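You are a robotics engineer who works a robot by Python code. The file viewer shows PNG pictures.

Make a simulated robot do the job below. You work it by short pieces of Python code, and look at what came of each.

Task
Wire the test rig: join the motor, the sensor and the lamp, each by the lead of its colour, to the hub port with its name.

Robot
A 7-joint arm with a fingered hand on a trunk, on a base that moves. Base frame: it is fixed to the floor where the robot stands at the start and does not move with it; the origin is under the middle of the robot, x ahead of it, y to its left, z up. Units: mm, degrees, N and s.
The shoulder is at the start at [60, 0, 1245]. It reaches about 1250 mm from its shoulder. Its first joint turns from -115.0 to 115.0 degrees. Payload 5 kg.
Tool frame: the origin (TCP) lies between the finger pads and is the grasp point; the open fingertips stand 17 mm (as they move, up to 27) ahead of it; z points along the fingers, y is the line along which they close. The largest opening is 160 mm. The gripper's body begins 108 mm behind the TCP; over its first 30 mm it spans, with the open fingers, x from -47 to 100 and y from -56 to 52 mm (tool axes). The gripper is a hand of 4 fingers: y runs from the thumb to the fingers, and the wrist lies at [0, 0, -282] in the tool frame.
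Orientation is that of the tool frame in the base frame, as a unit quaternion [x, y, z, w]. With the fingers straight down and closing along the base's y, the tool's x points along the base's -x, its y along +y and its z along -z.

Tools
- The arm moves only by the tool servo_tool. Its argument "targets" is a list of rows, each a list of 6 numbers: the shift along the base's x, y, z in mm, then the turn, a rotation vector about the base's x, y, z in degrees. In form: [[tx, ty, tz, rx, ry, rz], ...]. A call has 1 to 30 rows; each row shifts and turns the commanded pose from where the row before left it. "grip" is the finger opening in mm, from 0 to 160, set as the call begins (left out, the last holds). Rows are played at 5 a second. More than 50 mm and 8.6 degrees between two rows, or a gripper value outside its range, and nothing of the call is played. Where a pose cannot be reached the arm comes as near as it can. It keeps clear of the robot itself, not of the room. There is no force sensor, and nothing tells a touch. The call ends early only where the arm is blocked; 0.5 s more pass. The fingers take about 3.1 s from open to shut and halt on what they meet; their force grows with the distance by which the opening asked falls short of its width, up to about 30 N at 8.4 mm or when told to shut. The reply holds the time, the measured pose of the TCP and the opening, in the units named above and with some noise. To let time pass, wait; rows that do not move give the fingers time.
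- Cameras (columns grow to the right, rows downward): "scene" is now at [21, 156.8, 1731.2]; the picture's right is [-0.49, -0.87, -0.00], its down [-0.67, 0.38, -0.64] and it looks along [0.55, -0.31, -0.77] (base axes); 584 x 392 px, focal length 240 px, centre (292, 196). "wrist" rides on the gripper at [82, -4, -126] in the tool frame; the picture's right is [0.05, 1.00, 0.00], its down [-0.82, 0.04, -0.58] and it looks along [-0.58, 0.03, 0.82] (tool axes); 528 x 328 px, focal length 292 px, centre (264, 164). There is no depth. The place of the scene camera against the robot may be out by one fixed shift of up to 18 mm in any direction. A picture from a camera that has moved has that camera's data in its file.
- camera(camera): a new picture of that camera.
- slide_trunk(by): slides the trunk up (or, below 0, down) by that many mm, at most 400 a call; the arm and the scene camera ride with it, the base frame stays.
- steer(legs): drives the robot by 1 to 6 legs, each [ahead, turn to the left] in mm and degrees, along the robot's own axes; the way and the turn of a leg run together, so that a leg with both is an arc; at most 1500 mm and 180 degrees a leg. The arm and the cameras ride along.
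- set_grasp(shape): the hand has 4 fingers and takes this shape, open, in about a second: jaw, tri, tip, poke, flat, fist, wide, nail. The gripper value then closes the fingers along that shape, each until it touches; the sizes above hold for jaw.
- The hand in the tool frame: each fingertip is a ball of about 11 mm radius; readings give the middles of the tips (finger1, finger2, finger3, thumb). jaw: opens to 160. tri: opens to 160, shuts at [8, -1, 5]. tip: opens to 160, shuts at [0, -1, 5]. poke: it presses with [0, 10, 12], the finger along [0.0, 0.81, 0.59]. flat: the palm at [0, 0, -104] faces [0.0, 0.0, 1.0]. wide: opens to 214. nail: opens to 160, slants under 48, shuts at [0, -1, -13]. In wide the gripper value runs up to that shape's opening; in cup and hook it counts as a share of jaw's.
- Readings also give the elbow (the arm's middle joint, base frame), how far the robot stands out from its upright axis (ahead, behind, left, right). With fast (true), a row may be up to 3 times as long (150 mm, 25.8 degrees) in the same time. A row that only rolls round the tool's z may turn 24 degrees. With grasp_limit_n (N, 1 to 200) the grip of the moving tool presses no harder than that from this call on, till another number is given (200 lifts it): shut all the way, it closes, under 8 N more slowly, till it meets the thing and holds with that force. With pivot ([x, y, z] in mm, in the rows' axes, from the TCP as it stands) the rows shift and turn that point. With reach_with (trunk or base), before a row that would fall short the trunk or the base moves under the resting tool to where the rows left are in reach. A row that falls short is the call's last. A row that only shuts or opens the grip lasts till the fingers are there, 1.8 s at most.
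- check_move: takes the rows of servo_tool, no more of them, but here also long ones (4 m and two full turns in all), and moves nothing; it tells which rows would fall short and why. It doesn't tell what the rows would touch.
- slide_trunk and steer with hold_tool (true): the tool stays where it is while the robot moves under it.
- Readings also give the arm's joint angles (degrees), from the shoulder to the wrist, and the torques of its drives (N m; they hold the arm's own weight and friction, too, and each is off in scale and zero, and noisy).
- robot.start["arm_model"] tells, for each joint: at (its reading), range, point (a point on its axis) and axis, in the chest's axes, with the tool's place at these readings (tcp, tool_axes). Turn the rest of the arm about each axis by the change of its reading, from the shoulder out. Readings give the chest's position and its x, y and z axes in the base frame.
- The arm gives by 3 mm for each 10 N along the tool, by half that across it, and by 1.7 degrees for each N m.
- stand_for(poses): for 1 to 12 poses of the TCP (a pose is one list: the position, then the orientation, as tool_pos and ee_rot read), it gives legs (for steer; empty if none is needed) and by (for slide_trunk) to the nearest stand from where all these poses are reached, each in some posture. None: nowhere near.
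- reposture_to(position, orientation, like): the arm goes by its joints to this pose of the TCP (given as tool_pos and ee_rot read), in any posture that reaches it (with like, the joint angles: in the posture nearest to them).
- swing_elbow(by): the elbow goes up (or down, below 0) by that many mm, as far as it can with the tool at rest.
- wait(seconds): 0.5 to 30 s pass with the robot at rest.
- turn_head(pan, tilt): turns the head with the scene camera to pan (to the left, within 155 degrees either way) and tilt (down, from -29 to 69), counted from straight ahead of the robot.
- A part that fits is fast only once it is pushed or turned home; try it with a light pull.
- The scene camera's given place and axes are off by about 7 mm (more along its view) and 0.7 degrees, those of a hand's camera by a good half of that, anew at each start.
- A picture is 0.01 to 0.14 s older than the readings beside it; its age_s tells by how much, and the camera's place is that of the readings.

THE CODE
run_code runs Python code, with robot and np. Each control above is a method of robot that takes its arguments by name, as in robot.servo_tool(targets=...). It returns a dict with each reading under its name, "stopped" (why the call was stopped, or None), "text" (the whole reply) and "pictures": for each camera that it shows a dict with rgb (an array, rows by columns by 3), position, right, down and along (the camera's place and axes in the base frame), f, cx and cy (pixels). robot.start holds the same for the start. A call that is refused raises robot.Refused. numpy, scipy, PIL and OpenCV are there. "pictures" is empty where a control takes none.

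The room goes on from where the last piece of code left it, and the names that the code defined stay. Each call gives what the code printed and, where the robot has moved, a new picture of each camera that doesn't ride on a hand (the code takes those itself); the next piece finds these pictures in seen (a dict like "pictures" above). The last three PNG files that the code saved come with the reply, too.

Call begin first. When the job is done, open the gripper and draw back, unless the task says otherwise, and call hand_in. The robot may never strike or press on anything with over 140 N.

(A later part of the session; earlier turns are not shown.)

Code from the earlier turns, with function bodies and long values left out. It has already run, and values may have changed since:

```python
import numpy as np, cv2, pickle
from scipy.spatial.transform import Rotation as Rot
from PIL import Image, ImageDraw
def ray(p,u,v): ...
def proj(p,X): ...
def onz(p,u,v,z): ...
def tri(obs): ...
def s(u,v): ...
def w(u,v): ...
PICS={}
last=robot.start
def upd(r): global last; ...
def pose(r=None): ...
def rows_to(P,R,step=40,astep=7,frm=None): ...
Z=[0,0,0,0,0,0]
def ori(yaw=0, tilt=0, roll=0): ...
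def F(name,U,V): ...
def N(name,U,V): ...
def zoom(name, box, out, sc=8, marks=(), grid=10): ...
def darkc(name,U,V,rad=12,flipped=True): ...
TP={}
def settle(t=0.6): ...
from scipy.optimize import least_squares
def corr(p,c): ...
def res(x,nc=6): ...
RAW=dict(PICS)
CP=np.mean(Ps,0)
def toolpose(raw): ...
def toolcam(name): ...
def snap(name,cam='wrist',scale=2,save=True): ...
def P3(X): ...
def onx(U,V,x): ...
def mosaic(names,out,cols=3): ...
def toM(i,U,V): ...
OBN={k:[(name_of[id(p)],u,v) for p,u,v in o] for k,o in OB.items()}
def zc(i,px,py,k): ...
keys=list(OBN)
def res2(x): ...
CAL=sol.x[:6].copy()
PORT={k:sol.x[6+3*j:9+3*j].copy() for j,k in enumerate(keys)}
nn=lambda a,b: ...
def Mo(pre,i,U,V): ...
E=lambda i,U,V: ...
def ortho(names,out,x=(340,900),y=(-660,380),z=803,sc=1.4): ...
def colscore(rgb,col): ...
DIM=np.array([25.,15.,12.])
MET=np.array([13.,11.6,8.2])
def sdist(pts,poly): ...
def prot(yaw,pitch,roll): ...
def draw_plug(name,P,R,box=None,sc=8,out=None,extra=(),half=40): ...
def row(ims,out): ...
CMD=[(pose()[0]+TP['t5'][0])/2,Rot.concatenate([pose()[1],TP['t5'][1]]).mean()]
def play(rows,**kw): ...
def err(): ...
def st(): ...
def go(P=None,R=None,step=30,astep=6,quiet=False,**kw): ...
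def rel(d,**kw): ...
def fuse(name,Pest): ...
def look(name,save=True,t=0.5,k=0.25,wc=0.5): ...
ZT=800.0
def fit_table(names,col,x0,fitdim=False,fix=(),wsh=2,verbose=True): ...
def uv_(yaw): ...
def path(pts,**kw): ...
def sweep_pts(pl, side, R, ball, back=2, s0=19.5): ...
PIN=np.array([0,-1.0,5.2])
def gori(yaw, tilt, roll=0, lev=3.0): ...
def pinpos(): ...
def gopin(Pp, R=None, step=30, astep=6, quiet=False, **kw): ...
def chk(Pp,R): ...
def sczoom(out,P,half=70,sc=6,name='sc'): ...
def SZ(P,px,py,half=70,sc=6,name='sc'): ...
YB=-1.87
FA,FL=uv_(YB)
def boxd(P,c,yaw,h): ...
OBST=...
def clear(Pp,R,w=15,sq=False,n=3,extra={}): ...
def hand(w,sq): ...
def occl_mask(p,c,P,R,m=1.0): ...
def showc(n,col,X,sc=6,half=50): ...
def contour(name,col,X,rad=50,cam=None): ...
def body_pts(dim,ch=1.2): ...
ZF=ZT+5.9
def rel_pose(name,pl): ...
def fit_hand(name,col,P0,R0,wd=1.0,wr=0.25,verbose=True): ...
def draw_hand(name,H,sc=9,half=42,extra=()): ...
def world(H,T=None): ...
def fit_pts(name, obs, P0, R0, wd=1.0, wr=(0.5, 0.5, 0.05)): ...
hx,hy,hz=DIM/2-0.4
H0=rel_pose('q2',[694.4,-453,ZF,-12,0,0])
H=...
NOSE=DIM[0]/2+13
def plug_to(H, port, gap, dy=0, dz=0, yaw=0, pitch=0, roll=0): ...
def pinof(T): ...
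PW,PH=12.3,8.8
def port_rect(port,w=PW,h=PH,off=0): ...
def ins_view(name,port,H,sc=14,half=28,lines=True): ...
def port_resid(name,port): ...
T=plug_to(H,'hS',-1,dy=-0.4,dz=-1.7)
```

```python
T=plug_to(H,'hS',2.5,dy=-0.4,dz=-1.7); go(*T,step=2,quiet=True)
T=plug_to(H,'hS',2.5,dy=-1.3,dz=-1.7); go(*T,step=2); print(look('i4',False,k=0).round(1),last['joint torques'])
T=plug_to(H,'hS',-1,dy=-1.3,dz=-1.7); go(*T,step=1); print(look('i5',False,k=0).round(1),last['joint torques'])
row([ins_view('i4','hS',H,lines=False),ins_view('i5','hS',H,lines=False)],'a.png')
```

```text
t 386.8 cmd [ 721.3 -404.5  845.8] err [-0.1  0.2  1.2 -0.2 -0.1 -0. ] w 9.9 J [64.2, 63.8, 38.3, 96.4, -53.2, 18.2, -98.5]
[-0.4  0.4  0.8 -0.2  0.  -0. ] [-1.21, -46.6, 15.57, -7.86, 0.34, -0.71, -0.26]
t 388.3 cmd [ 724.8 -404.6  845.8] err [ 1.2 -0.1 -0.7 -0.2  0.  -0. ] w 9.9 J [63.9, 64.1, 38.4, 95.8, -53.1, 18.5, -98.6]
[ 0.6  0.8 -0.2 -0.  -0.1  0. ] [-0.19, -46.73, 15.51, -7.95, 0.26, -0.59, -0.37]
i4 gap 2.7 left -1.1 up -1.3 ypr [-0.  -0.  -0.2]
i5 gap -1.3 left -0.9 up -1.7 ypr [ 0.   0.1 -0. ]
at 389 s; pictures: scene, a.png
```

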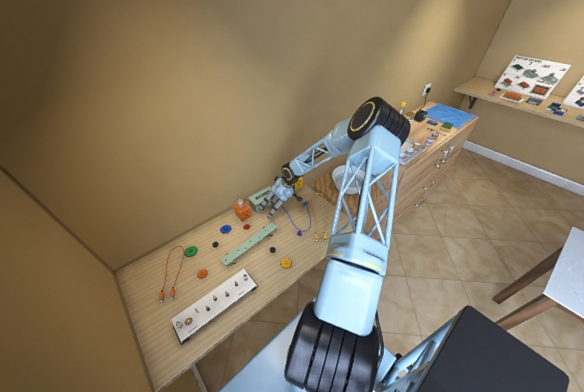

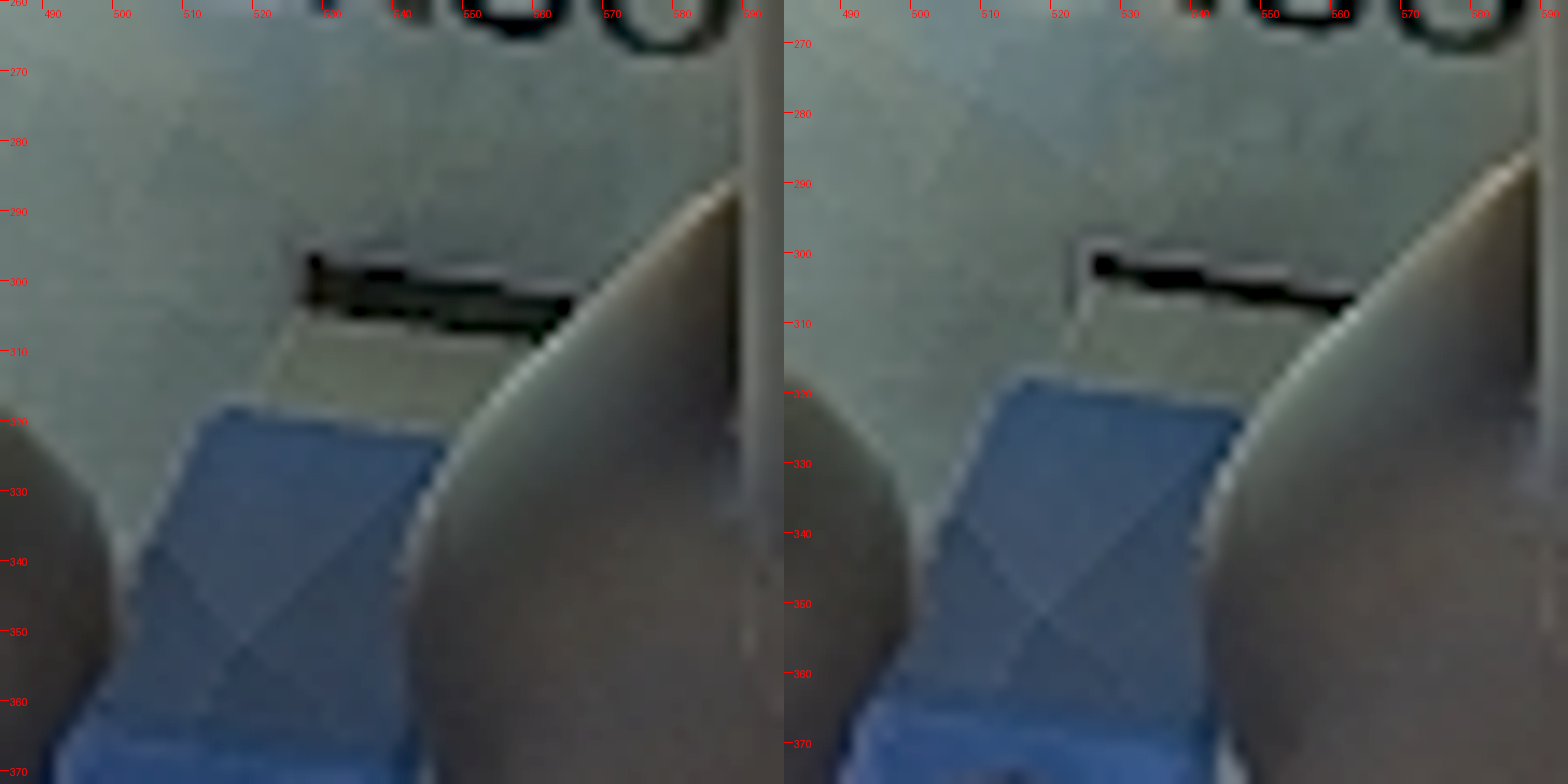

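```python
def gimg(n,box):
    a=np.array(Image.fromarray(PICS[n]['rgb']).rotate(180)); return a[box[1]//2:box[3]//2,box[0]//2:box[2]//2].astype(np.float32)
def track(n0,n1,box,s=8):
    big=(box[0]-2*s,box[1]-2*s,box[2]+2*s,box[3]+2*s)
    t=cv2.resize(gimg(n0,box),None,fx=4,fy=4,interpolation=cv2.INTER_CUBIC); b=cv2.resize(gimg(n1,big),None,fx=4,fy=4,interpolation=cv2.INTER_CUBIC)
    m=cv2.matchTemplate(b,t,cv2.TM_CCOEFF_NORMED); j,i=np.unravel_index(m.argmax(),m.shape); return np.array([i/2-2*s,j/2-2*s])
REAR=(486,358,546,412); TXT=(494,230,580,276)
for k,gp in enumerate([-3,-5]):
    T=plug_to(H,'hS',gp,dy=-1.5,dz=-1.7); go(*T,step=1,quiet=True); n='i%d'%(6+k); e=look(n,False,k=0)
    print(gp,e.round(1),last['width'],last['joint torques'],'rear',track('i5',n,REAR),'text',track('i5',n,TXT))
row([ins_view('i6','hS',H,lines=False,sc=10,half=38),ins_view('i7','hS',H,lines=False,sc=10,half=38)],'a.png')
```

```text
-3 [-0.5  0.3  0.6 -0.2 -0.1 -0. ] 9.9 [-1.57, -47.2, 16.39, -9.27, 0.25, -0.94, -0.31] rear [-0.5  0.5] text [-1.5  4. ]
-5 [-1.1 -0.5  0.6 -0.1  0.1 -0. ] 10.6 [-2.45, -47.37, 17.32, -9.07, 0.32, -1.35, -0.31] rear [0. 0.] text [-5.   6.5]
i6 gap -2.8 left -1.4 up -1.4 ypr [-0.   0.1 -0.2]
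i7 gap -4.5 left -1.8 up -1.5 ypr [-0.  -0.1 -0.1]
at 392 s; pictures: scene, a.png
```

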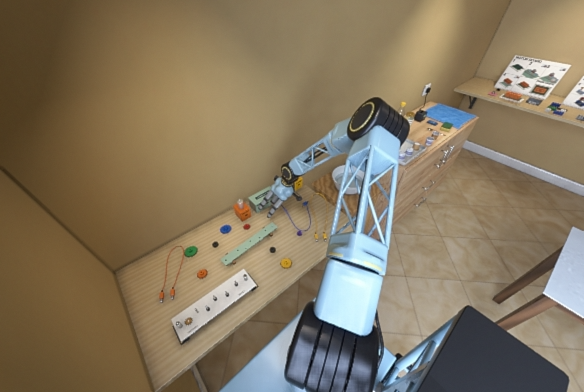

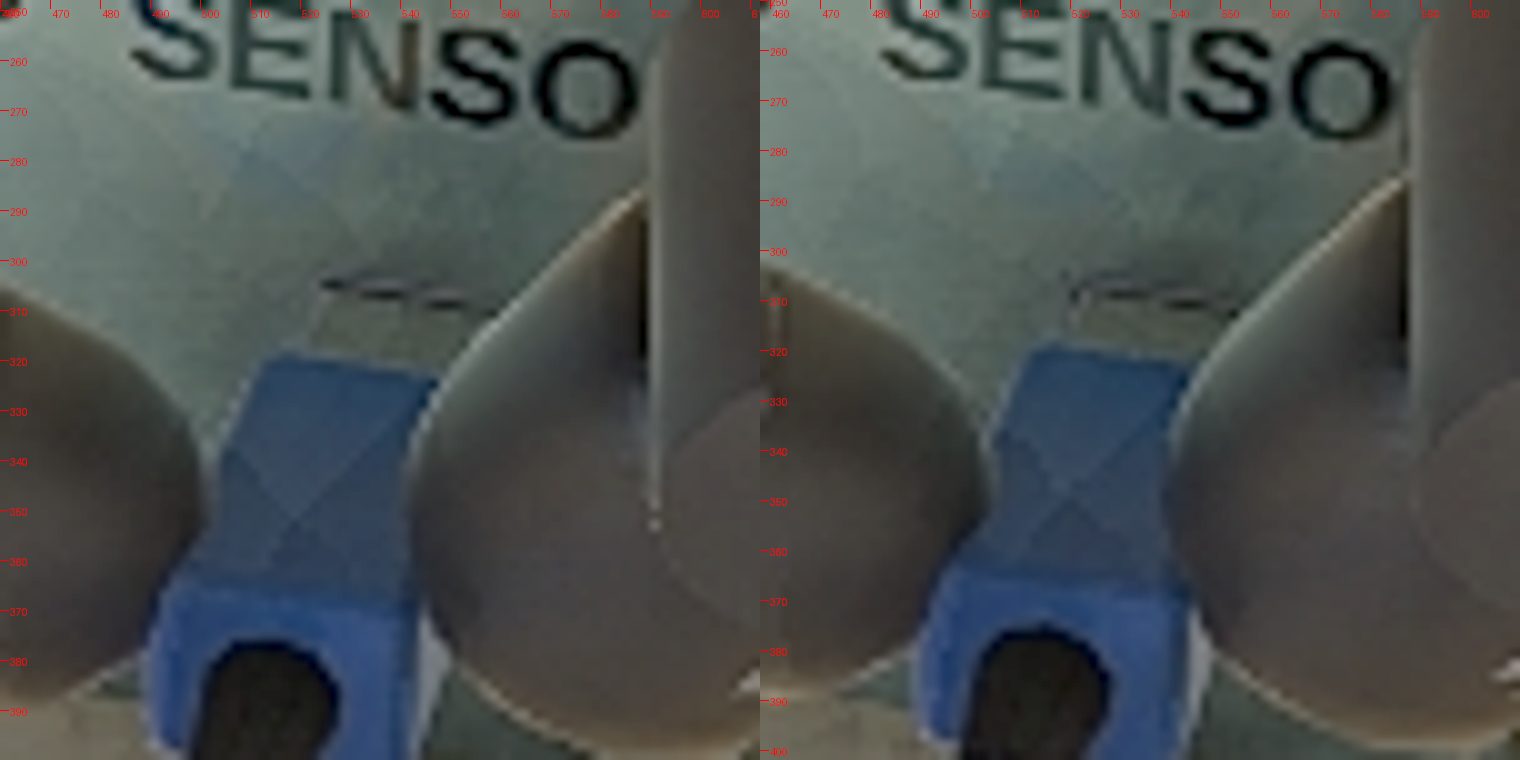

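```python
for k,gp in enumerate([-8,-11,-13,-15]):
    T=plug_to(H,'hS',gp,dy=-1.4,dz=-1.7); go(*T,step=1,quiet=True); n='i%d'%(8+k); e=look(n,False,k=0)
    tr=track('i5',n,REAR)
    print(gp,e.round(1),last['width'],last['joint torques'],'rear',tr,'text',track('i5',n,TXT,14),last['fingertips'][2])
    if np.abs(tr).max()>5: break
row([ins_view('i%d'%i,'hS',H,lines=False,sc=6,half=33) for i in range(8,9+k)],'a.png')
```

```text
-8 [-0.4  0.2  0.1 -0.1  0.1 -0. ] 10.6 [-2.25, -47.13, 17.19, -9.78, 0.37, -1.53, -0.32] rear [0. 0.] text [-7.  10.5] [-30.4, 94.4, 4.8]
-11 [-1.8 -0.4  0.4 -0.1  0.1 -0. ] 10.7 [-4.26, -48.01, 18.46, -9.51, 0.22, -2.33, -0.29] rear [0. 0.] text [-9.  12.5] [-30.4, 94.4, 4.8]
-13 [-3.3 -0.4  1.3 -0.1  0.2  0.1] 10.5 [-5.03, -47.52, 20.08, -11.63, 0.32, -2.92, -0.34] rear [-0.5  0.5] text [-10.5  14.5] [-30.4, 94.4, 4.8]
-15 [-4.5 -0.8  1.4  0.   0.2 -0.1] 10.6 [-5.55, -48.43, 20.84, -12.14, 0.19, -3.86, -0.26] rear [-1.   0.5] text [-11.  16.] [-30.4, 94.4, 4.8]
i8 gap -7.8 left -1.3 up -1.7 ypr [-0.  -0.1 -0.1]
i9 gap -10.1 left -1.7 up -1.6 ypr [-0.  -0.1 -0.1]
i10 gap -11.3 left -1.6 up -1.2 ypr [ 0.1 -0.2 -0.1]
i11 gap -12.7 left -2.0 up -1.1 ypr [-0.1 -0.2  0. ]
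at 397 s; pictures: scene, a.png
```

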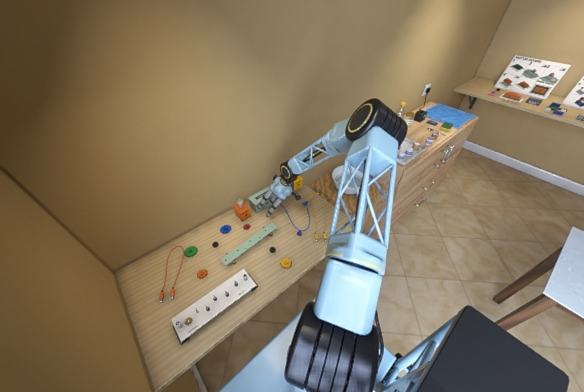

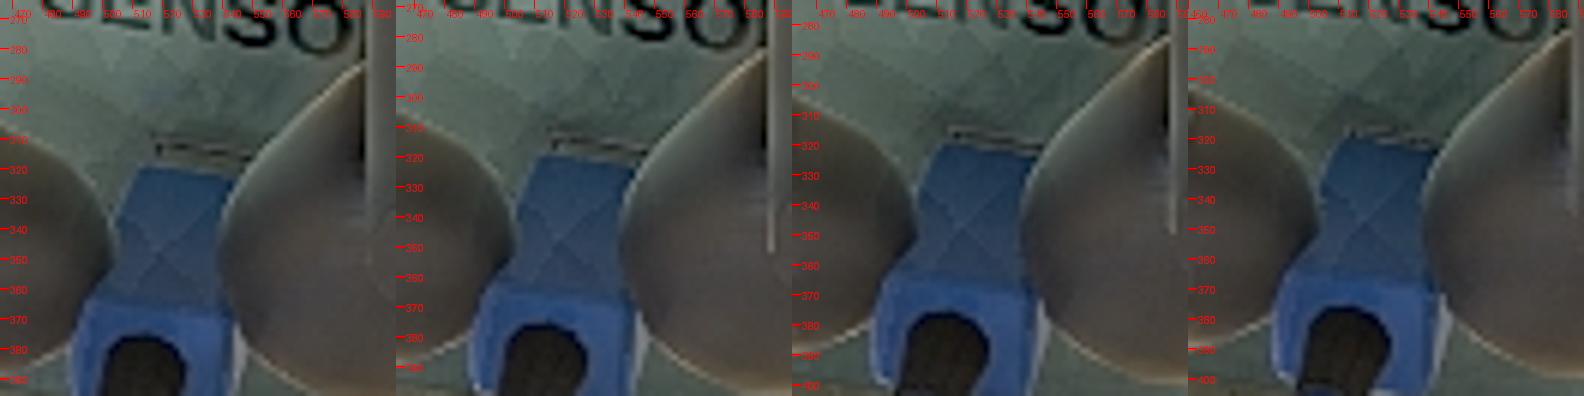

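```python
for k,gp in enumerate([-17,-19,-21]):
    T=plug_to(H,'hS',gp,dy=-1.4,dz=-1.9); go(*T,step=1,quiet=True); n='j%d'%k; e=look(n,False,k=0,wc=0)
    tr=track('i5',n,REAR)
    print(gp,e.round(1),last['width'],last['joint torques'],'rear',tr,'text',track('i5',n,TXT,14))
    if np.abs(tr).max()>4: break
row([ins_view('j%d'%i,'hS',H,lines=False,sc=7,half=36) for i in range(k+1)],'a.png')
```

```text
-17 [-3.5 -0.9  1.5 -0.2  0.2  0. ] 10.6 [-4.82, -47.87, 20.42, -10.68, 0.4, -2.93, -0.37] rear [-0.5  0.5] text [-13.5  20. ]
-19 [-3.7 -0.2  0.9 -0.1  0.3  0.1] 10.6 [-6.47, -49.27, 21.98, -11.73, 0.32, -3.76, -0.21] rear [-1.   0.5] text [-13.5  20. ]
-21 [-5.4 -0.   1.  -0.1  0.4  0.2] 10.8 [-7.87, -49.17, 22.4, -13.65, 0.4, -4.63, -0.21] rear [-2.  1.] text [-13.5  21. ]
j0 gap -13.5 left -2.4 up -0.5 ypr [ 0.  -0.2 -0.2]
j1 gap -15.3 left -1.7 up -1.1 ypr [ 0.1 -0.3 -0.1]
j2 gap -15.5 left -1.6 up -1.1 ypr [ 0.2 -0.4 -0.2]
at 400 s; pictures: scene, a.png
```

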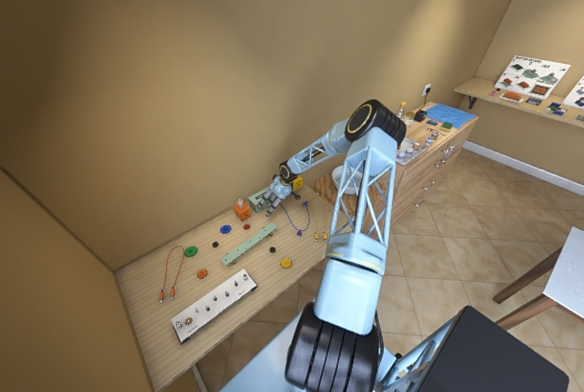

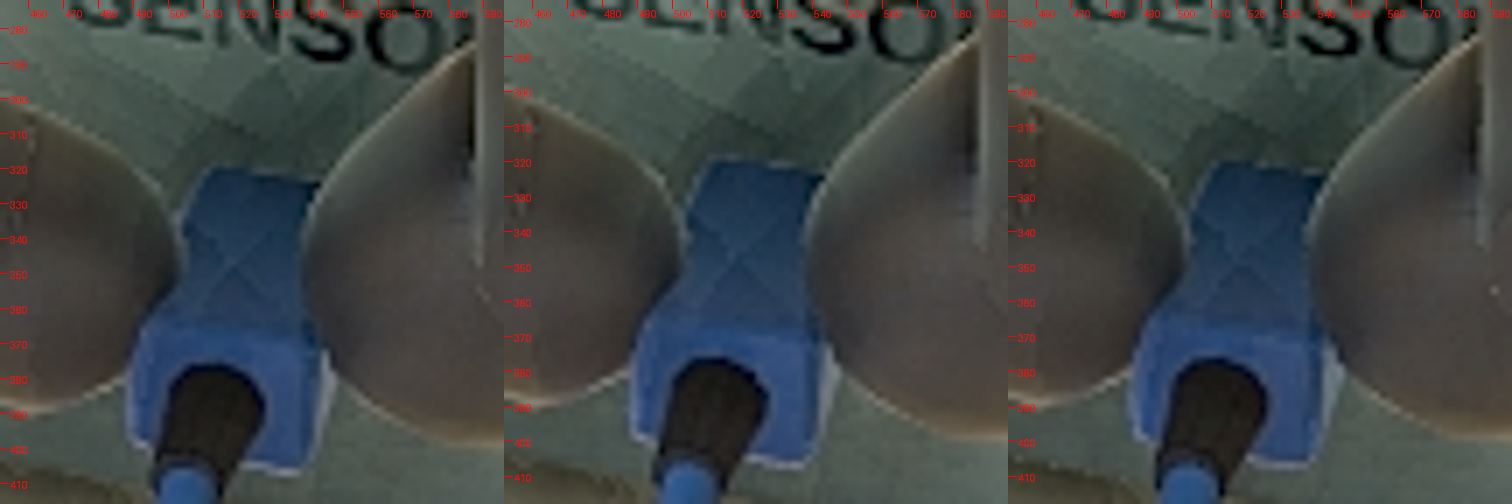

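```python
for gp in (-14,-11):
    T=plug_to(H,'hS',gp,dy=-1.4,dz=-1.5); go(*T,step=1.5,quiet=True); e=look('j3',False,k=0,wc=0)
    print(gp,e.round(1),last['joint torques'],'rear',track('i5','j3',REAR),'text',track('i5','j3',TXT,14))
T=plug_to(H,'hS',-14,dy=-1.4,dz=-1.5); go(*T,step=1.5,quiet=True)
play([Z],grip=21,grasp_limit_n=200); settle(1.5)
rel(-12*FA+[0,0,14],step=5,quiet=True); rel(-25*FA+[0,0,30],step=10,quiet=True)
gopin([690,-440,900],gori(0,5,lev=0),grip=60,step=15); look('j4')
zoom('j4',(300,230,560,400),'a.png',9);
```

```text
-14 [ 1.1  0.4  0.5 -0.2  0.  -0.1] [-2.53, -47.03, 17.48, -9.27, 0.24, -1.55, -0.35] rear [-0.5  0. ] text [-12.   20.5]
-11 [ 2.5  0.4  0.4 -0.2 -0.2 -0. ] [-0.06, -46.76, 14.71, -5.9, 0.46, 0.46, -0.32] rear [2.5 0. ] text [-9.5 18.5]
t 410.9 cmd [ 689.5 -439.   905.2] err [ 1.7  1.1  0.7  0.2  0.1 -0.1] w 58.7 J [61.0, 59.9, 39.3, 88.1, -45.4, 44.4, -95.0]
at 411 s; pictures: scene, j4.png, a.png
```

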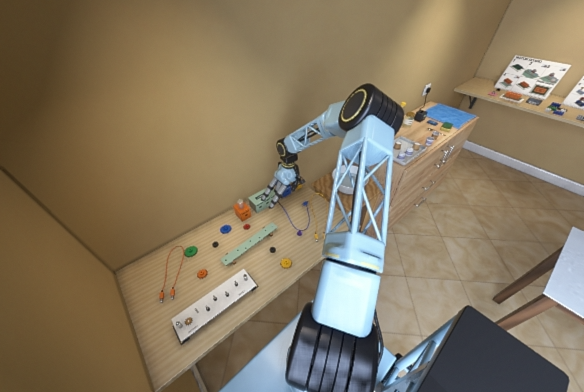

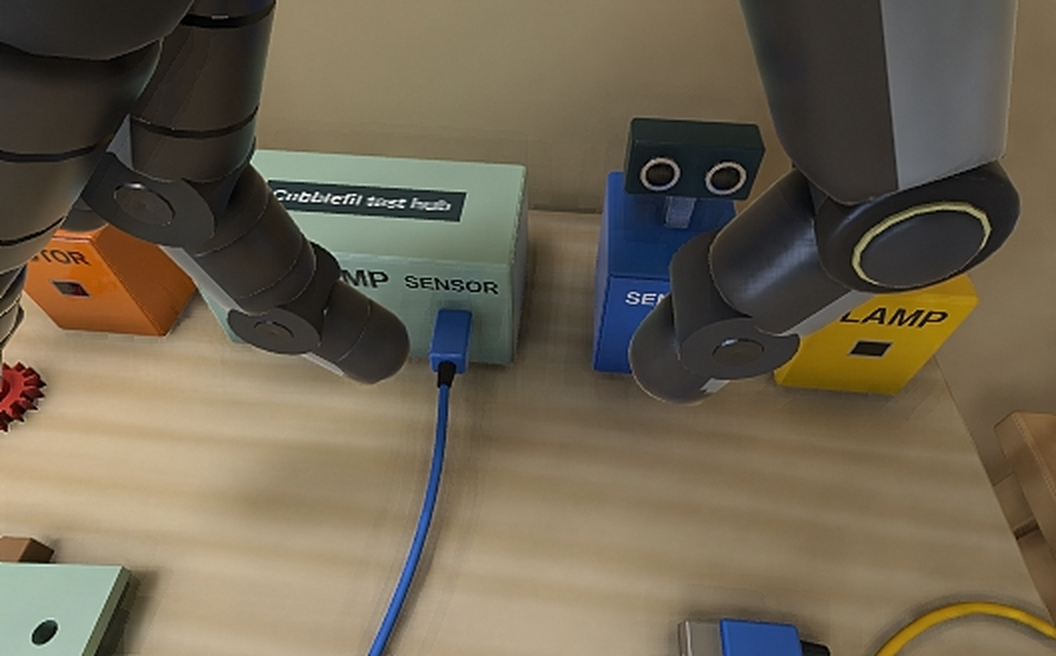

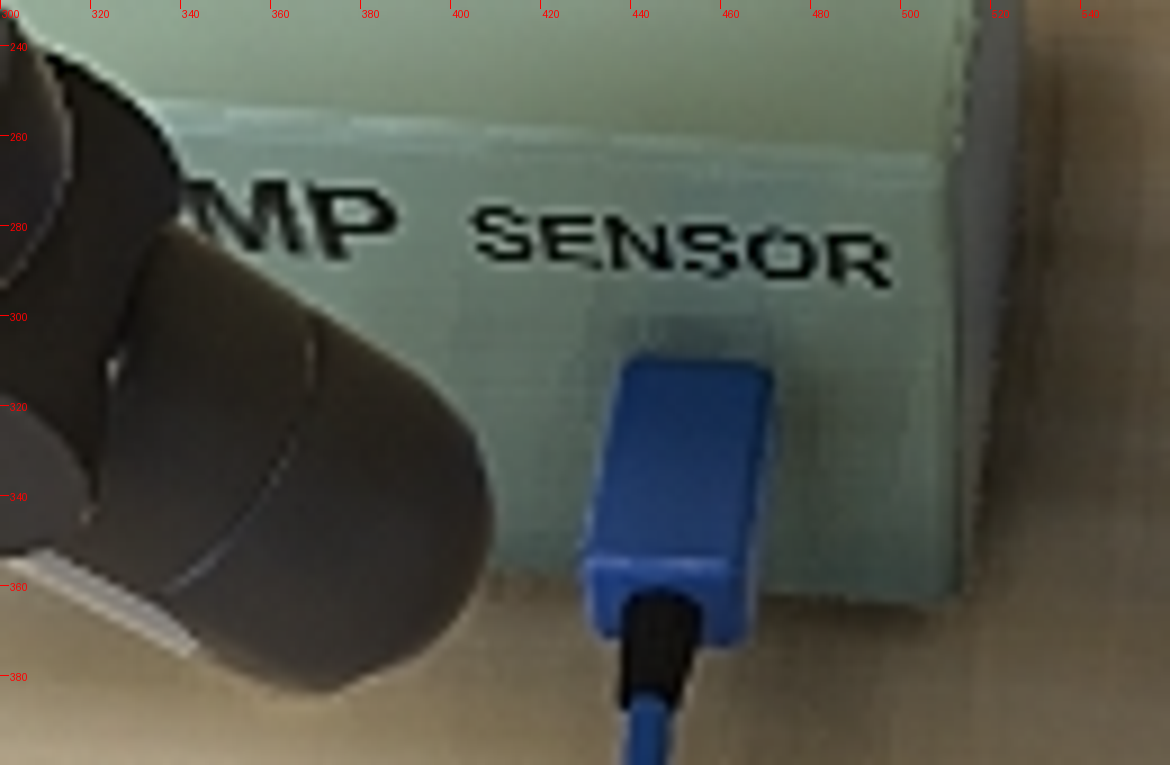

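```python
gopin([590,-500,900],gori(0,0,lev=0),grip=120,step=20); look('r0')
print(onz(*F('j4',760,640),806))
Ap=fit_table(['r0'],'b',[*onz(*F('j4',760,640),806)[:2],ZF,88,0,0],fix=(2,4,5),wsh=30)
for yw in (70,85,100):
    rv=[0,0,yw]; R=gori(yw,10,lev=0); d=np.array([640,-500,860])-CMD[0]
    print(yw,robot.check_move(targets=[[*map(float,d),0,-10,0],[0,0,0,0,0,yw]])['text'][:200])
```

```text
t 413.2 cmd [ 590.  -499.   905.2] err [ 2.5 -0.6  1.9  0.1 -0.3  0.2] w 120.2 J [68.9, 58.1, 38.4, 91.9, -46.0, 46.6, -101.1]
[ 643.703 -522.628  806.   ]
b [ 638.5 -521.8  805.9  108.6    0.     0. ] dim [25.8 14.6 11.8] rms 1.55 shifts [-0. -0.]
70 every row is in reach
fingertips at the last pose, as now bent (base frame): [[513.0, -488.0, 870.0], [575.0, -475.0, 853.0], [532.0, -432.0, 880.0], [708.0, -524.0, 856.0]]
85 would fall short: row 2 (row 2: joint 7 at its end (1 is at the shoulder); short by 0.0 mm and 6.0 degrees; another posture of the arm reaches the last pose; with reach_with the robot looks for a plac
100 would fall short: row 2 (row 2: joint 7 at its end (1 is at the shoulder); short by 0.0 mm and 22.0 degrees; another posture of the arm reaches the last pose; with reach_with the robot looks for a pla
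at 414 s; pictures: scene, r0.png
```

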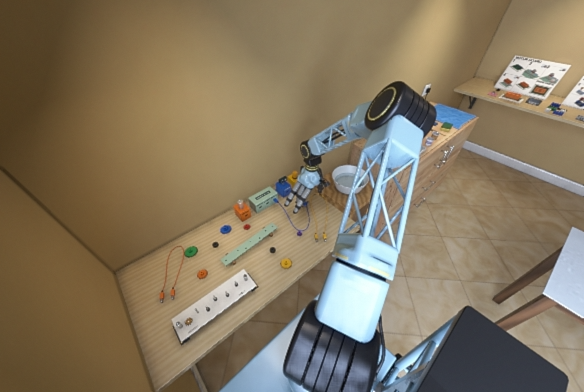

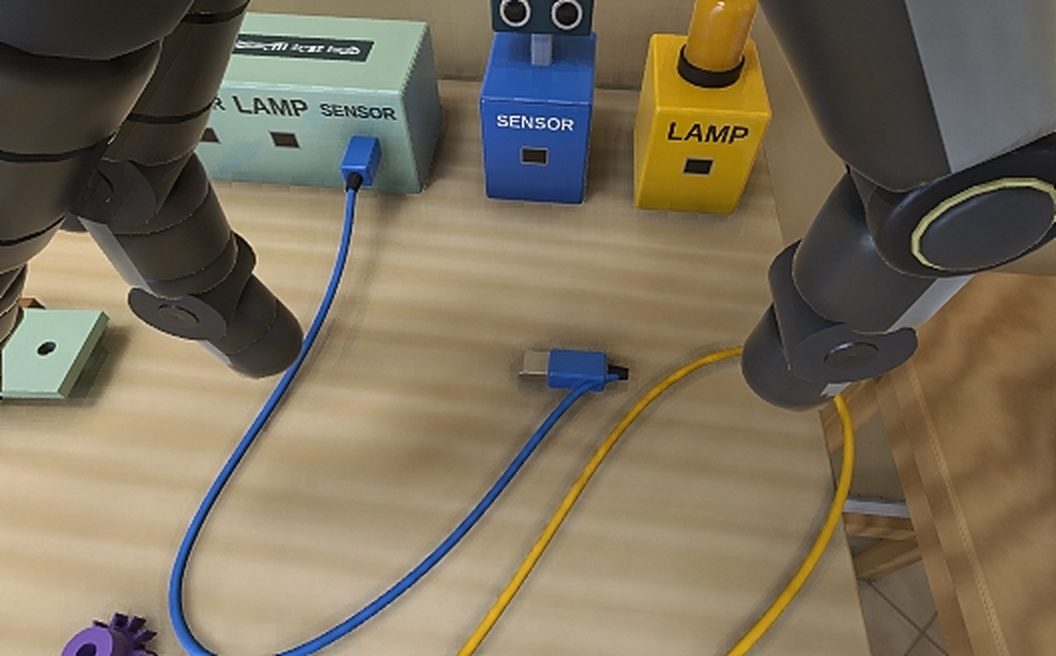

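```python
ctr=onz(*F('r0',577,366),809); nose=onz(*F('r0',520,363),808); print(ctr,nose)
R=gori(70,0,lev=0); ball=np.array([0,30.5,6.0]); off=R.apply(ball)
st0=np.array([nose[0]-19.5,nose[1]-5,813.5])
play([Z],grip=40)
go(st0-off+[0,0,25],R,step=15); look('r1',False)
go(st0-off,R,step=6,quiet=True); look('r2',False)
pts=[st0-off+[dx,dy,0] for dx,dy in[(4,0),(8,0),(12,-.5),(16,-1),(20,-2),(24,-3.5),(28,-5.5),(32,-8)]]
path(pts); look('r3',False)
row([zoom(n,(300,220,660,480),None,3) for n in ['r1','r2','r3']],'a.png')
```

```text
[ 640.906 -520.318  809.   ] [ 641.455 -494.802  808.   ]
t 418.8 cmd [ 650.6 -510.2  844.5] err [ 0.1  0.1 -0.4 -0.3  0.1  0. ] w 41.2 J [68.3, 71.5, 47.4, 80.6, -59.5, 54.4, -164.9]
at 424 s; pictures: scene, a.png
```

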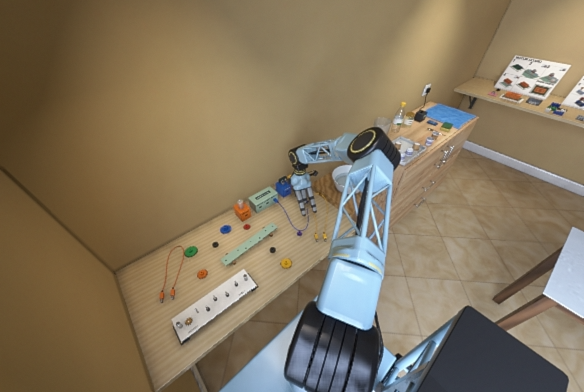

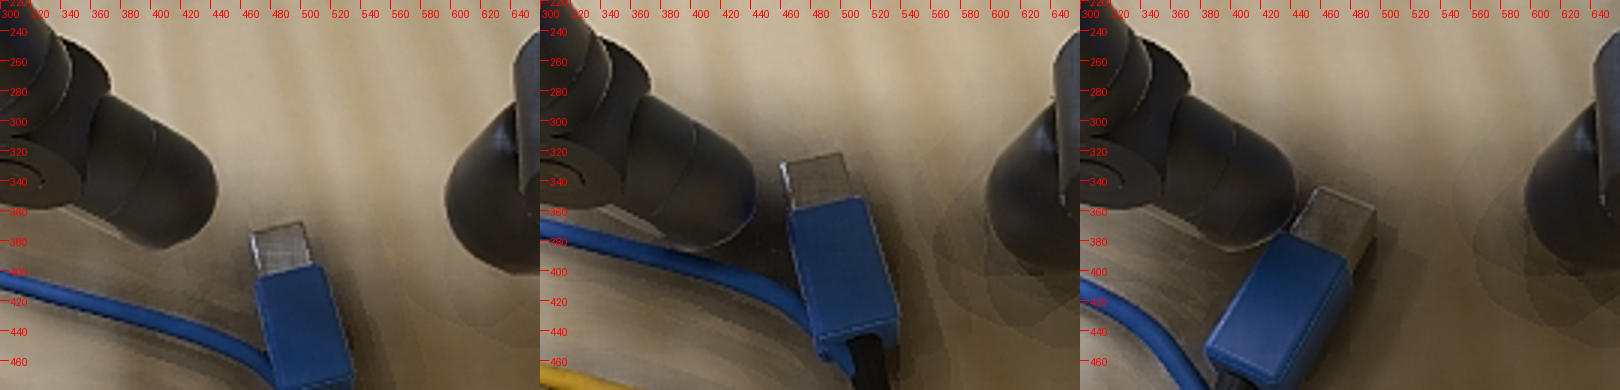

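```python
pts=[st0-off+[dx,dy,0] for dx,dy in[(35,-11),(38,-14),(40,-18),(42,-22)]]
path(pts); rel([0,0,25],step=8,quiet=True)
gopin([645,-522,850],gori(30,10,lev=0),step=15); look('r4')
```

```text
t 428.1 cmd [ 643.7 -521.6  855.1] err [ 0.7  1.  -0.9 -0.2 -0.1  0.1] w 39.2 J [73.0, 69.7, 46.3, 83.1, -49.4, 45.5, -134.8]
at 429 s; pictures: scene, r4.png
```

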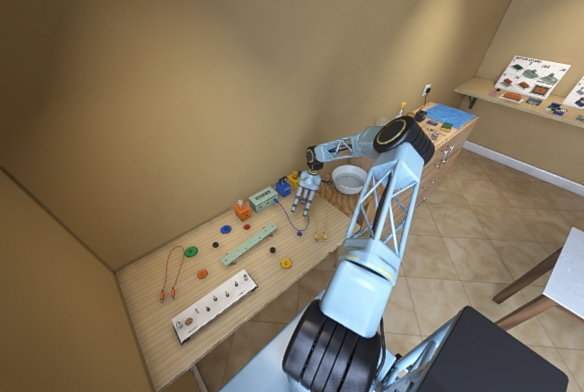

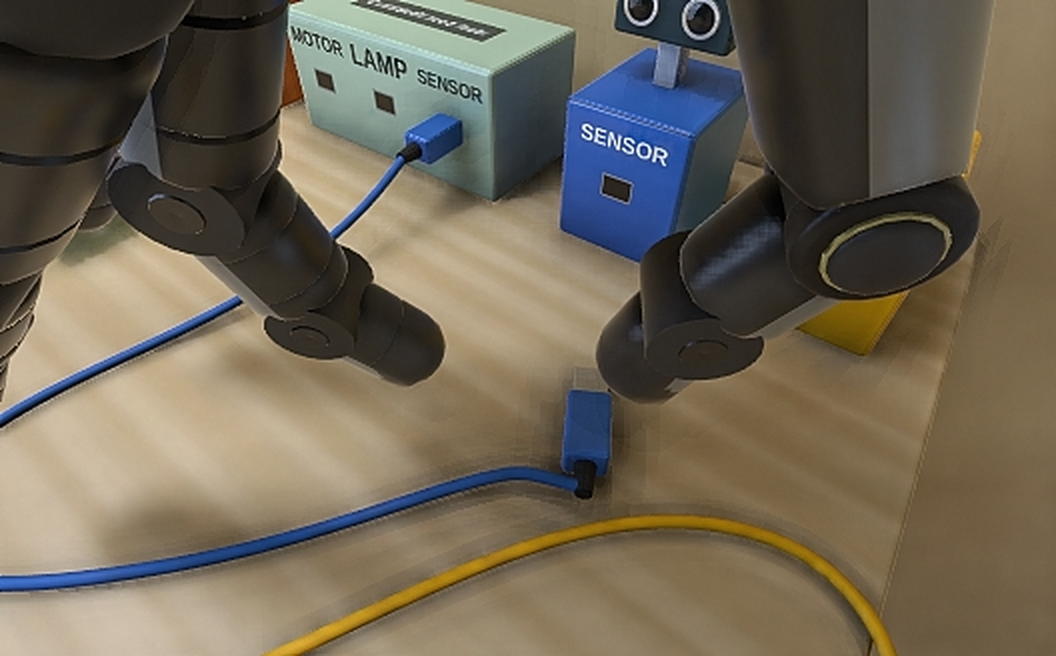

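```python
def rawfused(n):
    q=dict(RAW[n])
    if n in TP and n[0] not in 'cdeh': q['position']=TP[n][0]+TP[n][1].apply(CP)
    return q
new=[('i0','hS'),('i0','dS'),('i1','dS'),('j4','dL'),('j4','dM'),('r0','hL'),('r0','dS'),('r0','dL'),('r4','hM'),('r4','hL'),('r4','dS'),('p0','hS'),('p0','dS'),('m4','hS'),('m4','dS'),('m5','hS'),('m5','dS'),('g6','dS'),('g6','dL'),('s0','dS'),('s0','dL'),('s1','dS'),('s1','dL'),('s2','dS'),('s2','dL'),('s7','dS'),('s7','dL'),('e0','dM'),('e0','hM'),('e0','hL'),('e0','hS'),('e1','dM')]
for n,k in new:
    p=PICS[n]; u,v=proj(p,PORT[k]); o=darkc(n,2*(528-u),2*(328-v),rad=int(11*292/np.linalg.norm(PORT[k]-p['position'])+3))
    if np.hypot(o[1]-u,o[2]-v)<4: OBN[k].append((n,o[1],o[2]))
    else: print('skip',n,k)
RF={n:rawfused(n) for k in OBN for n,_,_ in OBN[k]}
def res2(x):
    out=[]
    for j,k in enumerate(keys):
        for n,u,v in OBN[k]: out+=list(proj(corr(RF[n],x[:6]),x[6+3*j:9+3*j])-[u,v])
    return np.r_[out,x[:3]/20,x[3:6]/2]
x0=np.r_[CAL,np.concatenate([PORT[k] for k in keys])]
sol=least_squares(res2,x0,loss='soft_l1'); print(np.std(res2(x0)),np.std(sol.fun),CAL,sol.x[:6]); print({k:sol.x[6+3*j:9+3*j].round(1) for j,k in enumerate(keys)})
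```

```text
skip m5 hS
0.8727992666156204 0.8074428937138456 [-1.744 -5.534 -1.915  0.018 -0.068 -0.559] [-2.021 -3.036 -2.602  0.336 -0.028 -0.535]
{'hM': array([ 760.9, -315.6,  834.6]), 'hL': array([ 759.6, -360.5,  834.3]), 'hS': array([ 757.8, -405.5,  834.6]), 'dS': array([ 755.5, -495.5,  833.9]), 'dL': array([ 752.4, -580.7,  834.2]), 'dM': array([ 764.6, -230.8,  833.7]), 'pg': array([ 518.4, -363.9,  818. ])}
at 429 s; pictures: none, as the robot has not moved
```

```python
def pick_prep(tag,col,pl,DE=14,TH=20,back=5.5,lev=0,h=14,fix=(2,4,5)):
    Rg=gori(pl[3]+DE,TH,lev=lev); a,l=uv_(pl[3]); Pp=np.array([*pl[:2],ZT+h])-back*a
    print('clear',clear(Pp,Rg,21,False,2),clear(Pp,Rg,14,True,2))
    gopin(Pp+[0,0,15],Rg,step=12,grip=23,grasp_limit_n=200,quiet=True); look(tag+'a',False,t=1)
    pl=fit_table([tag+'a'],col,pl,fix=fix,wsh=30)
    return pl
def pick_do(tag,col,pl,DE=14,TH=20,back=5.5,lev=0,h=13.5,f0=5,f1=20,lift=26):
    Rg=gori(pl[3]+DE,TH,lev=lev); a,l=uv_(pl[3]); Pp=np.array([*pl[:2],ZT+h])-back*a
    gopin(Pp+[0,0,6],Rg,step=5,grip=22,quiet=True); gopin(Pp,Rg,step=3,quiet=True); print('touch',look(tag+'b',False,k=0,wc=0).round(1),last['joint torques'])
    play([Z],grip=0,grasp_limit_n=f0); print(last['width']); RAW[tag+'c']=robot.camera(camera='wrist')['pictures']['wrist']; PICS[tag+'c']=corr(RAW[tag+'c'],CAL)
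    rel([0,0,lift],step=9,quiet=True); play([Z],grip=0,grasp_limit_n=f1); look(tag+'d',False,t=2.5); print(last['width'],last['fingertips'])
A_=fit_table(['r4'],'b',[*onz(*F('r4',587,430),808)[:2],ZF,27,0,0],fix=(2,4,5),wsh=30)
A_=pick_prep('u','b',A_)
row([draw_plug('ua',A_[:3],prot(*A_[3:]),sc=7,half=55)],'a.png')
```

```text
b [ 658.  -538.5  805.9   25.9    0.     0. ] dim [25.8 14.6 11.8] rms 1.34 shifts [ 0. -0.]
clear [(9.8, 'f1_0', 'table'), (13.4, 'f2d', 'table')] [(-6.1, 'f1_0', 'table'), (13.4, 'f2d', 'table')]
b [ 659.1 -538.3  805.9   28.9    0.     0. ] dim [25.8 14.6 11.8] rms 0.98 shifts [-0.  0.]
at 431 s; pictures: scene, a.png
```

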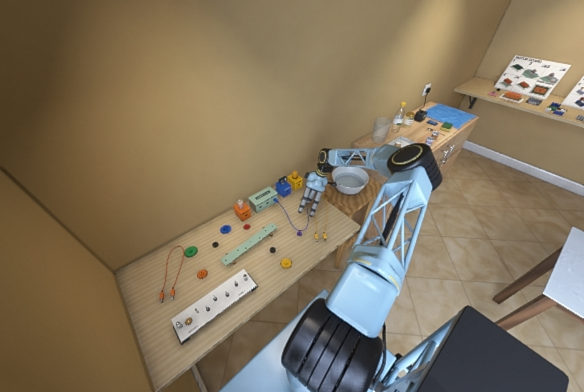

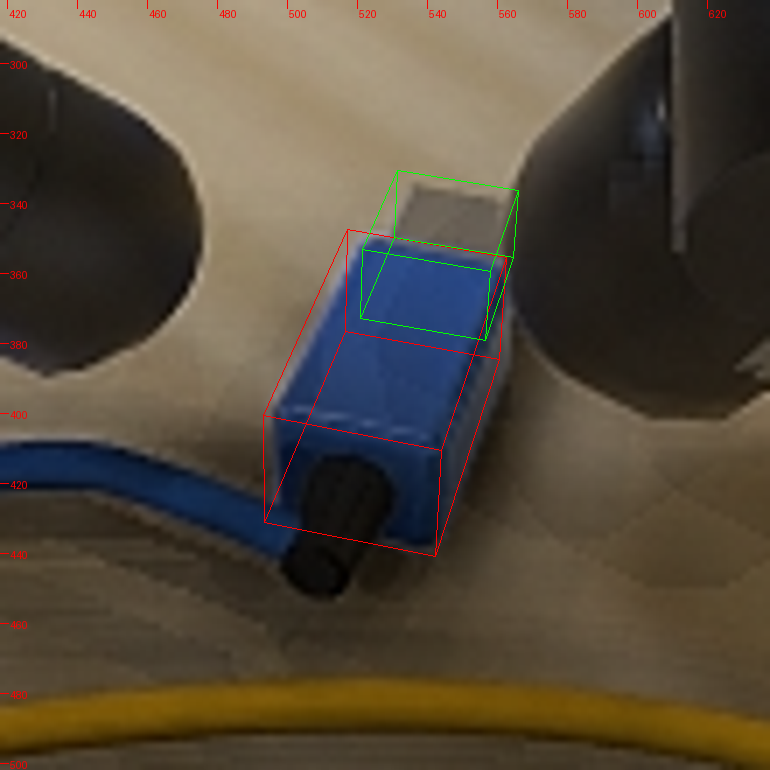

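```python
A_=np.array([659.2,-538.9,ZF,26.3,0,0])
pick_do('u','b',A_)
row([zoom(n,(440,260,620,460),None,5) for n in ['ub','uc','ud']],'a.png')
```

```text
touch [-0.3 -0.2  1.6 -0.1 -0.2 -0.1] [0.25, -48.22, 17.3, -5.14, 0.46, 0.3, -0.2]
10.0
7.0 [[29.6, 98.3, 3.8], [-1.2, 16.0, 6.6], [-29.7, 95.0, 5.9], [-0.6, -15.8, 4.7]]
at 438 s; pictures: scene, a.png
```

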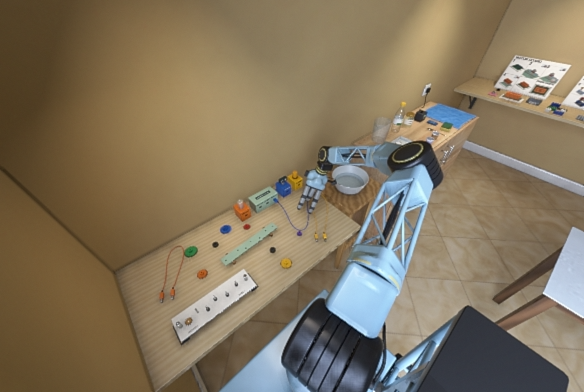

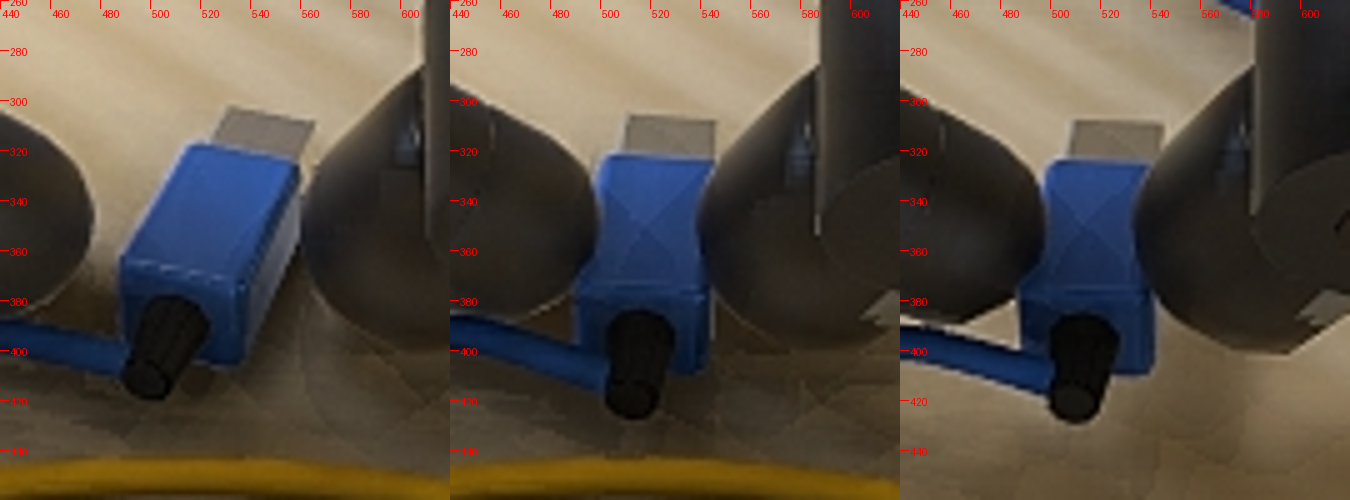

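```python
gopin([670,-520,835],gori(15,20,lev=0),step=8,quiet=True)
gopin([700,-510,835],gori(0,20,lev=0),step=8,quiet=True)
gopin([700,-510,816.5],None,step=5,quiet=True); settle(.5)
play([Z],grip=26,grasp_limit_n=200); settle(1.5)
rel([0,0,20],step=6,quiet=True); gopin([690,-510,845],gori(8,5,lev=0)); look('u0')
A_=fit_table(['u0'],'b',[705,-510,ZF,0,0,0],fix=(2,4,5),wsh=30)
```

```text
t 447.8 cmd [ 689.4 -509.1  850.2] err [ 0.3  0.2  0.8  0.1 -0.3  0.2] w 27.4 J [62.1, 67.8, 37.5, 77.9, -44.6, 45.3, -111.4]
b [ 702.3 -508.4  805.9    0.1    0.     0. ] dim [25.8 14.6 11.8] rms 0.26 shifts [-0.  0.]
at 448 s; pictures: scene, u0.png
```

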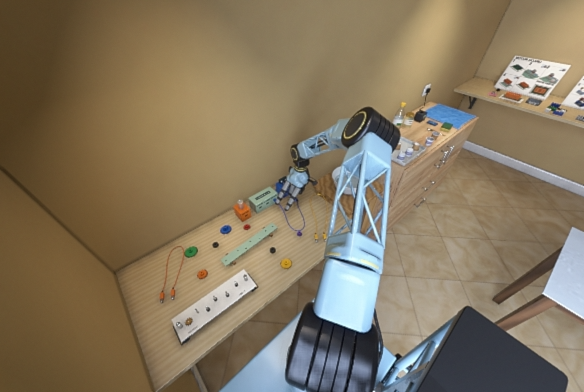

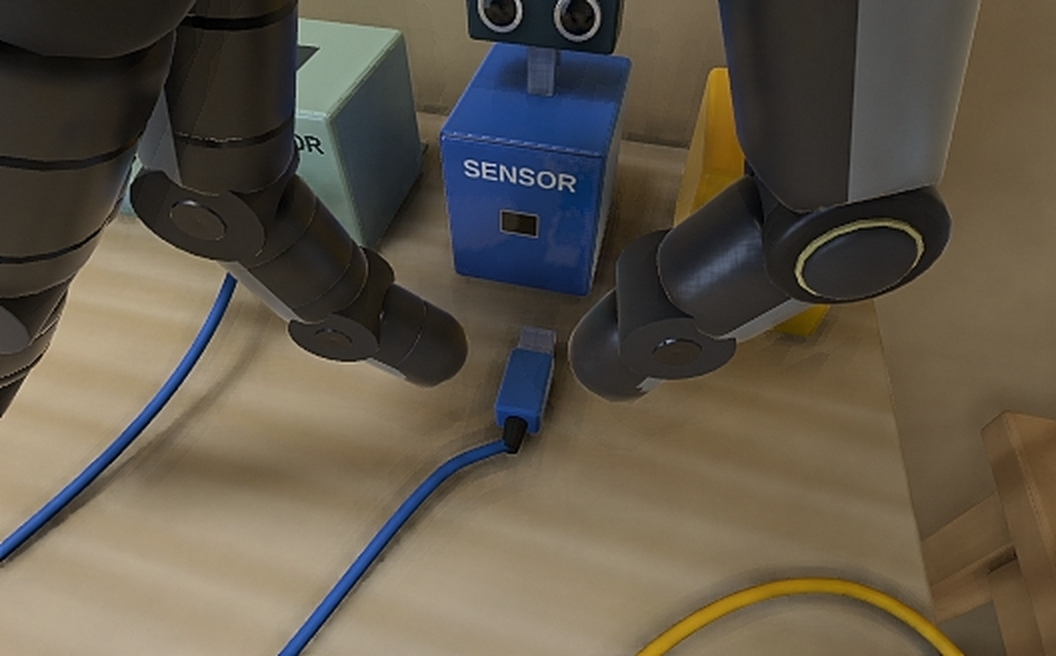

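```python
OBST['pS']=(PORT['hS']-13*FA,YB,[13,7.3,6])
A2=pick_prep('u','b',A_,DE=15)
A_[:2]=(A_[:2]+A2[:2])/2
pick_do('u','b',A_,DE=15,h=12.5)
row([zoom(n,(440,260,620,460),None,5) for n in ['ub','uc','ud']],'a.png')
```

```text
clear [(9.8, 'f1_0', 'table'), (13.4, 'f2d', 'table')] [(-6.1, 'f1_0', 'table'), (13.4, 'f2d', 'table')]
b [ 706.3 -507.8  805.9    3.4    0.     0. ] dim [25.8 14.6 11.8] rms 1.36 shifts [ 0. -0.]
touch [ 1.1 -0.3  2.  -0.3 -0.2 -0.1] [0.67, -46.16, 14.36, -6.96, 0.39, 0.19, -0.23]
8.1
0.0 [[30.4, 101.5, 2.4], [-0.1, 5.7, 5.9], [-29.5, 93.8, 4.2], [0.7, -11.0, 2.6]]
at 458 s; pictures: scene, a.png
```

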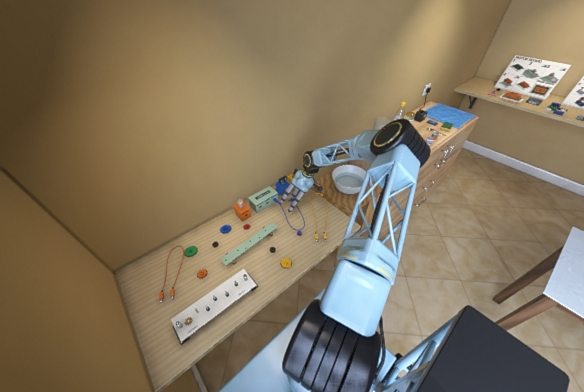

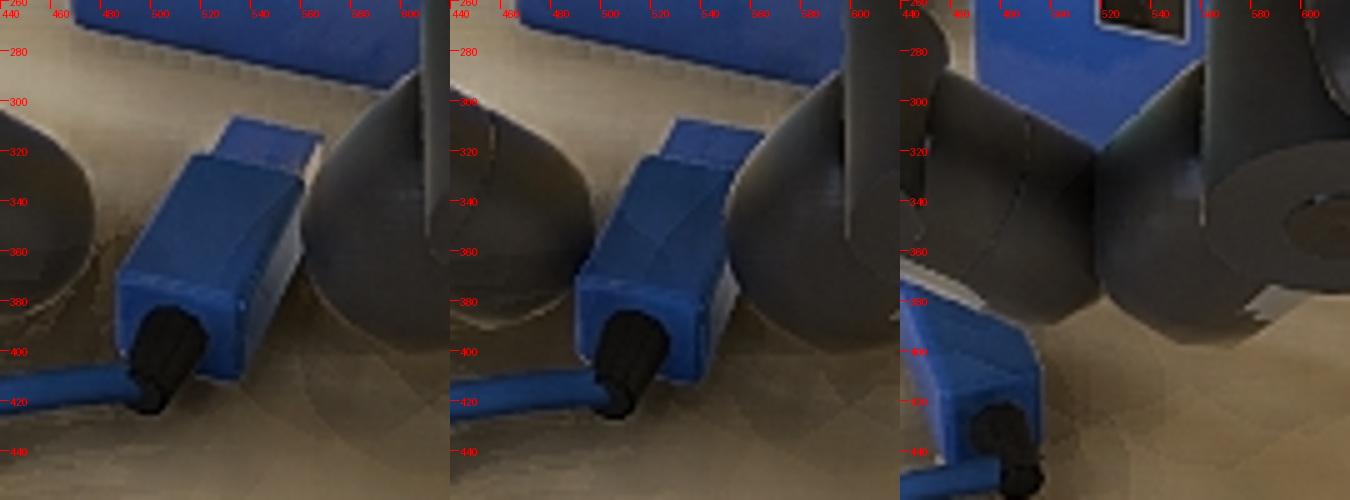

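```python
play([Z],grip=40,grasp_limit_n=200); settle(1.5)
gopin([680,-500,855],gori(25,3,lev=0),step=10); look('u0')
```

```text
t 461.5 cmd [ 679.3 -499.2  860.2] err [ 0.4 -0.7  1.2  0.2 -0.1  0.1] w 39.4 J [64.0, 67.9, 41.4, 78.9, -48.2, 49.9, -125.6]
at 462 s; pictures: scene, u0.png
```

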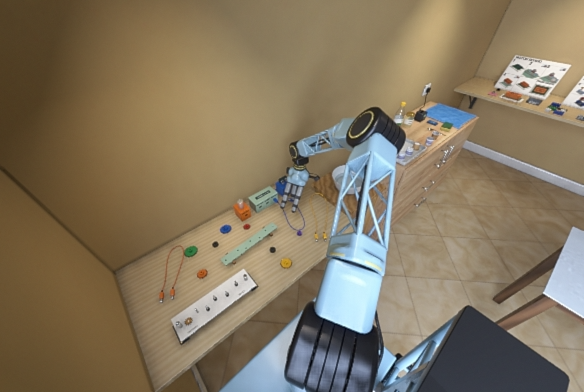

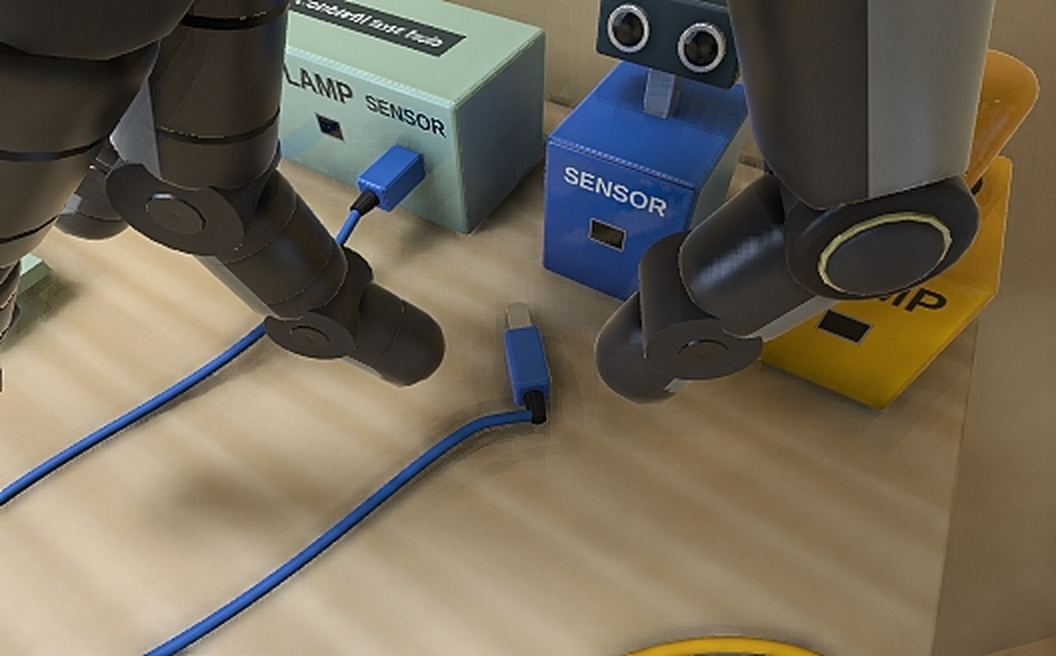

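```python
ZS=ZT+7.3
A_=fit_table(['u0'],'b',[*onz(*F('u0',527,362),810)[:2],ZS,35,0,90],fix=(2,4,5),wsh=30)
play([Z],grip=30); settle(1); print(last['fingertips'])
Rk=gori(A_[3],0,lev=0); ball=np.array([0,25.7,6.2]); a,l=uv_(A_[3])
c0=np.array([*A_[:2],ZT+14.6+11])+5.2*l+1.5*a-Rk.apply(ball)
go(c0+[0,0,8],Rk,step=10); look('v0',False)
A_=fit_table(['v0'],'b',A_,fix=(2,4,5),wsh=30)
row([draw_plug('u0',A_[:3],prot(*A_[3:]),sc=6,half=45),draw_plug('v0',A_[:3],prot(*A_[3:]),sc=6,half=45)],'a.png')
```

```text
b [ 703.2 -489.4  807.3   38.8    0.    90. ] dim [25.8 14.6 11.8] rms 0.24 shifts [-0. -0.]
[[29.7, 123.6, -12.8], [-0.2, 26.5, 7.0], [-29.9, 124.4, -14.4], [-0.2, -27.1, 4.0]]
t 465.2 cmd [ 717.2 -504.4  839.8] err [-1.  -0.2  0.4  0.1  0.3  0.1] w 29.8 J [59.2, 73.0, 42.0, 69.4, -50.6, 56.0, -139.0]
b [ 703.8 -490.   807.3   36.8   -0.    90. ] dim [25.8 14.6 11.8] rms 0.3 shifts [-0.  0.]
at 466 s; pictures: scene, a.png
```

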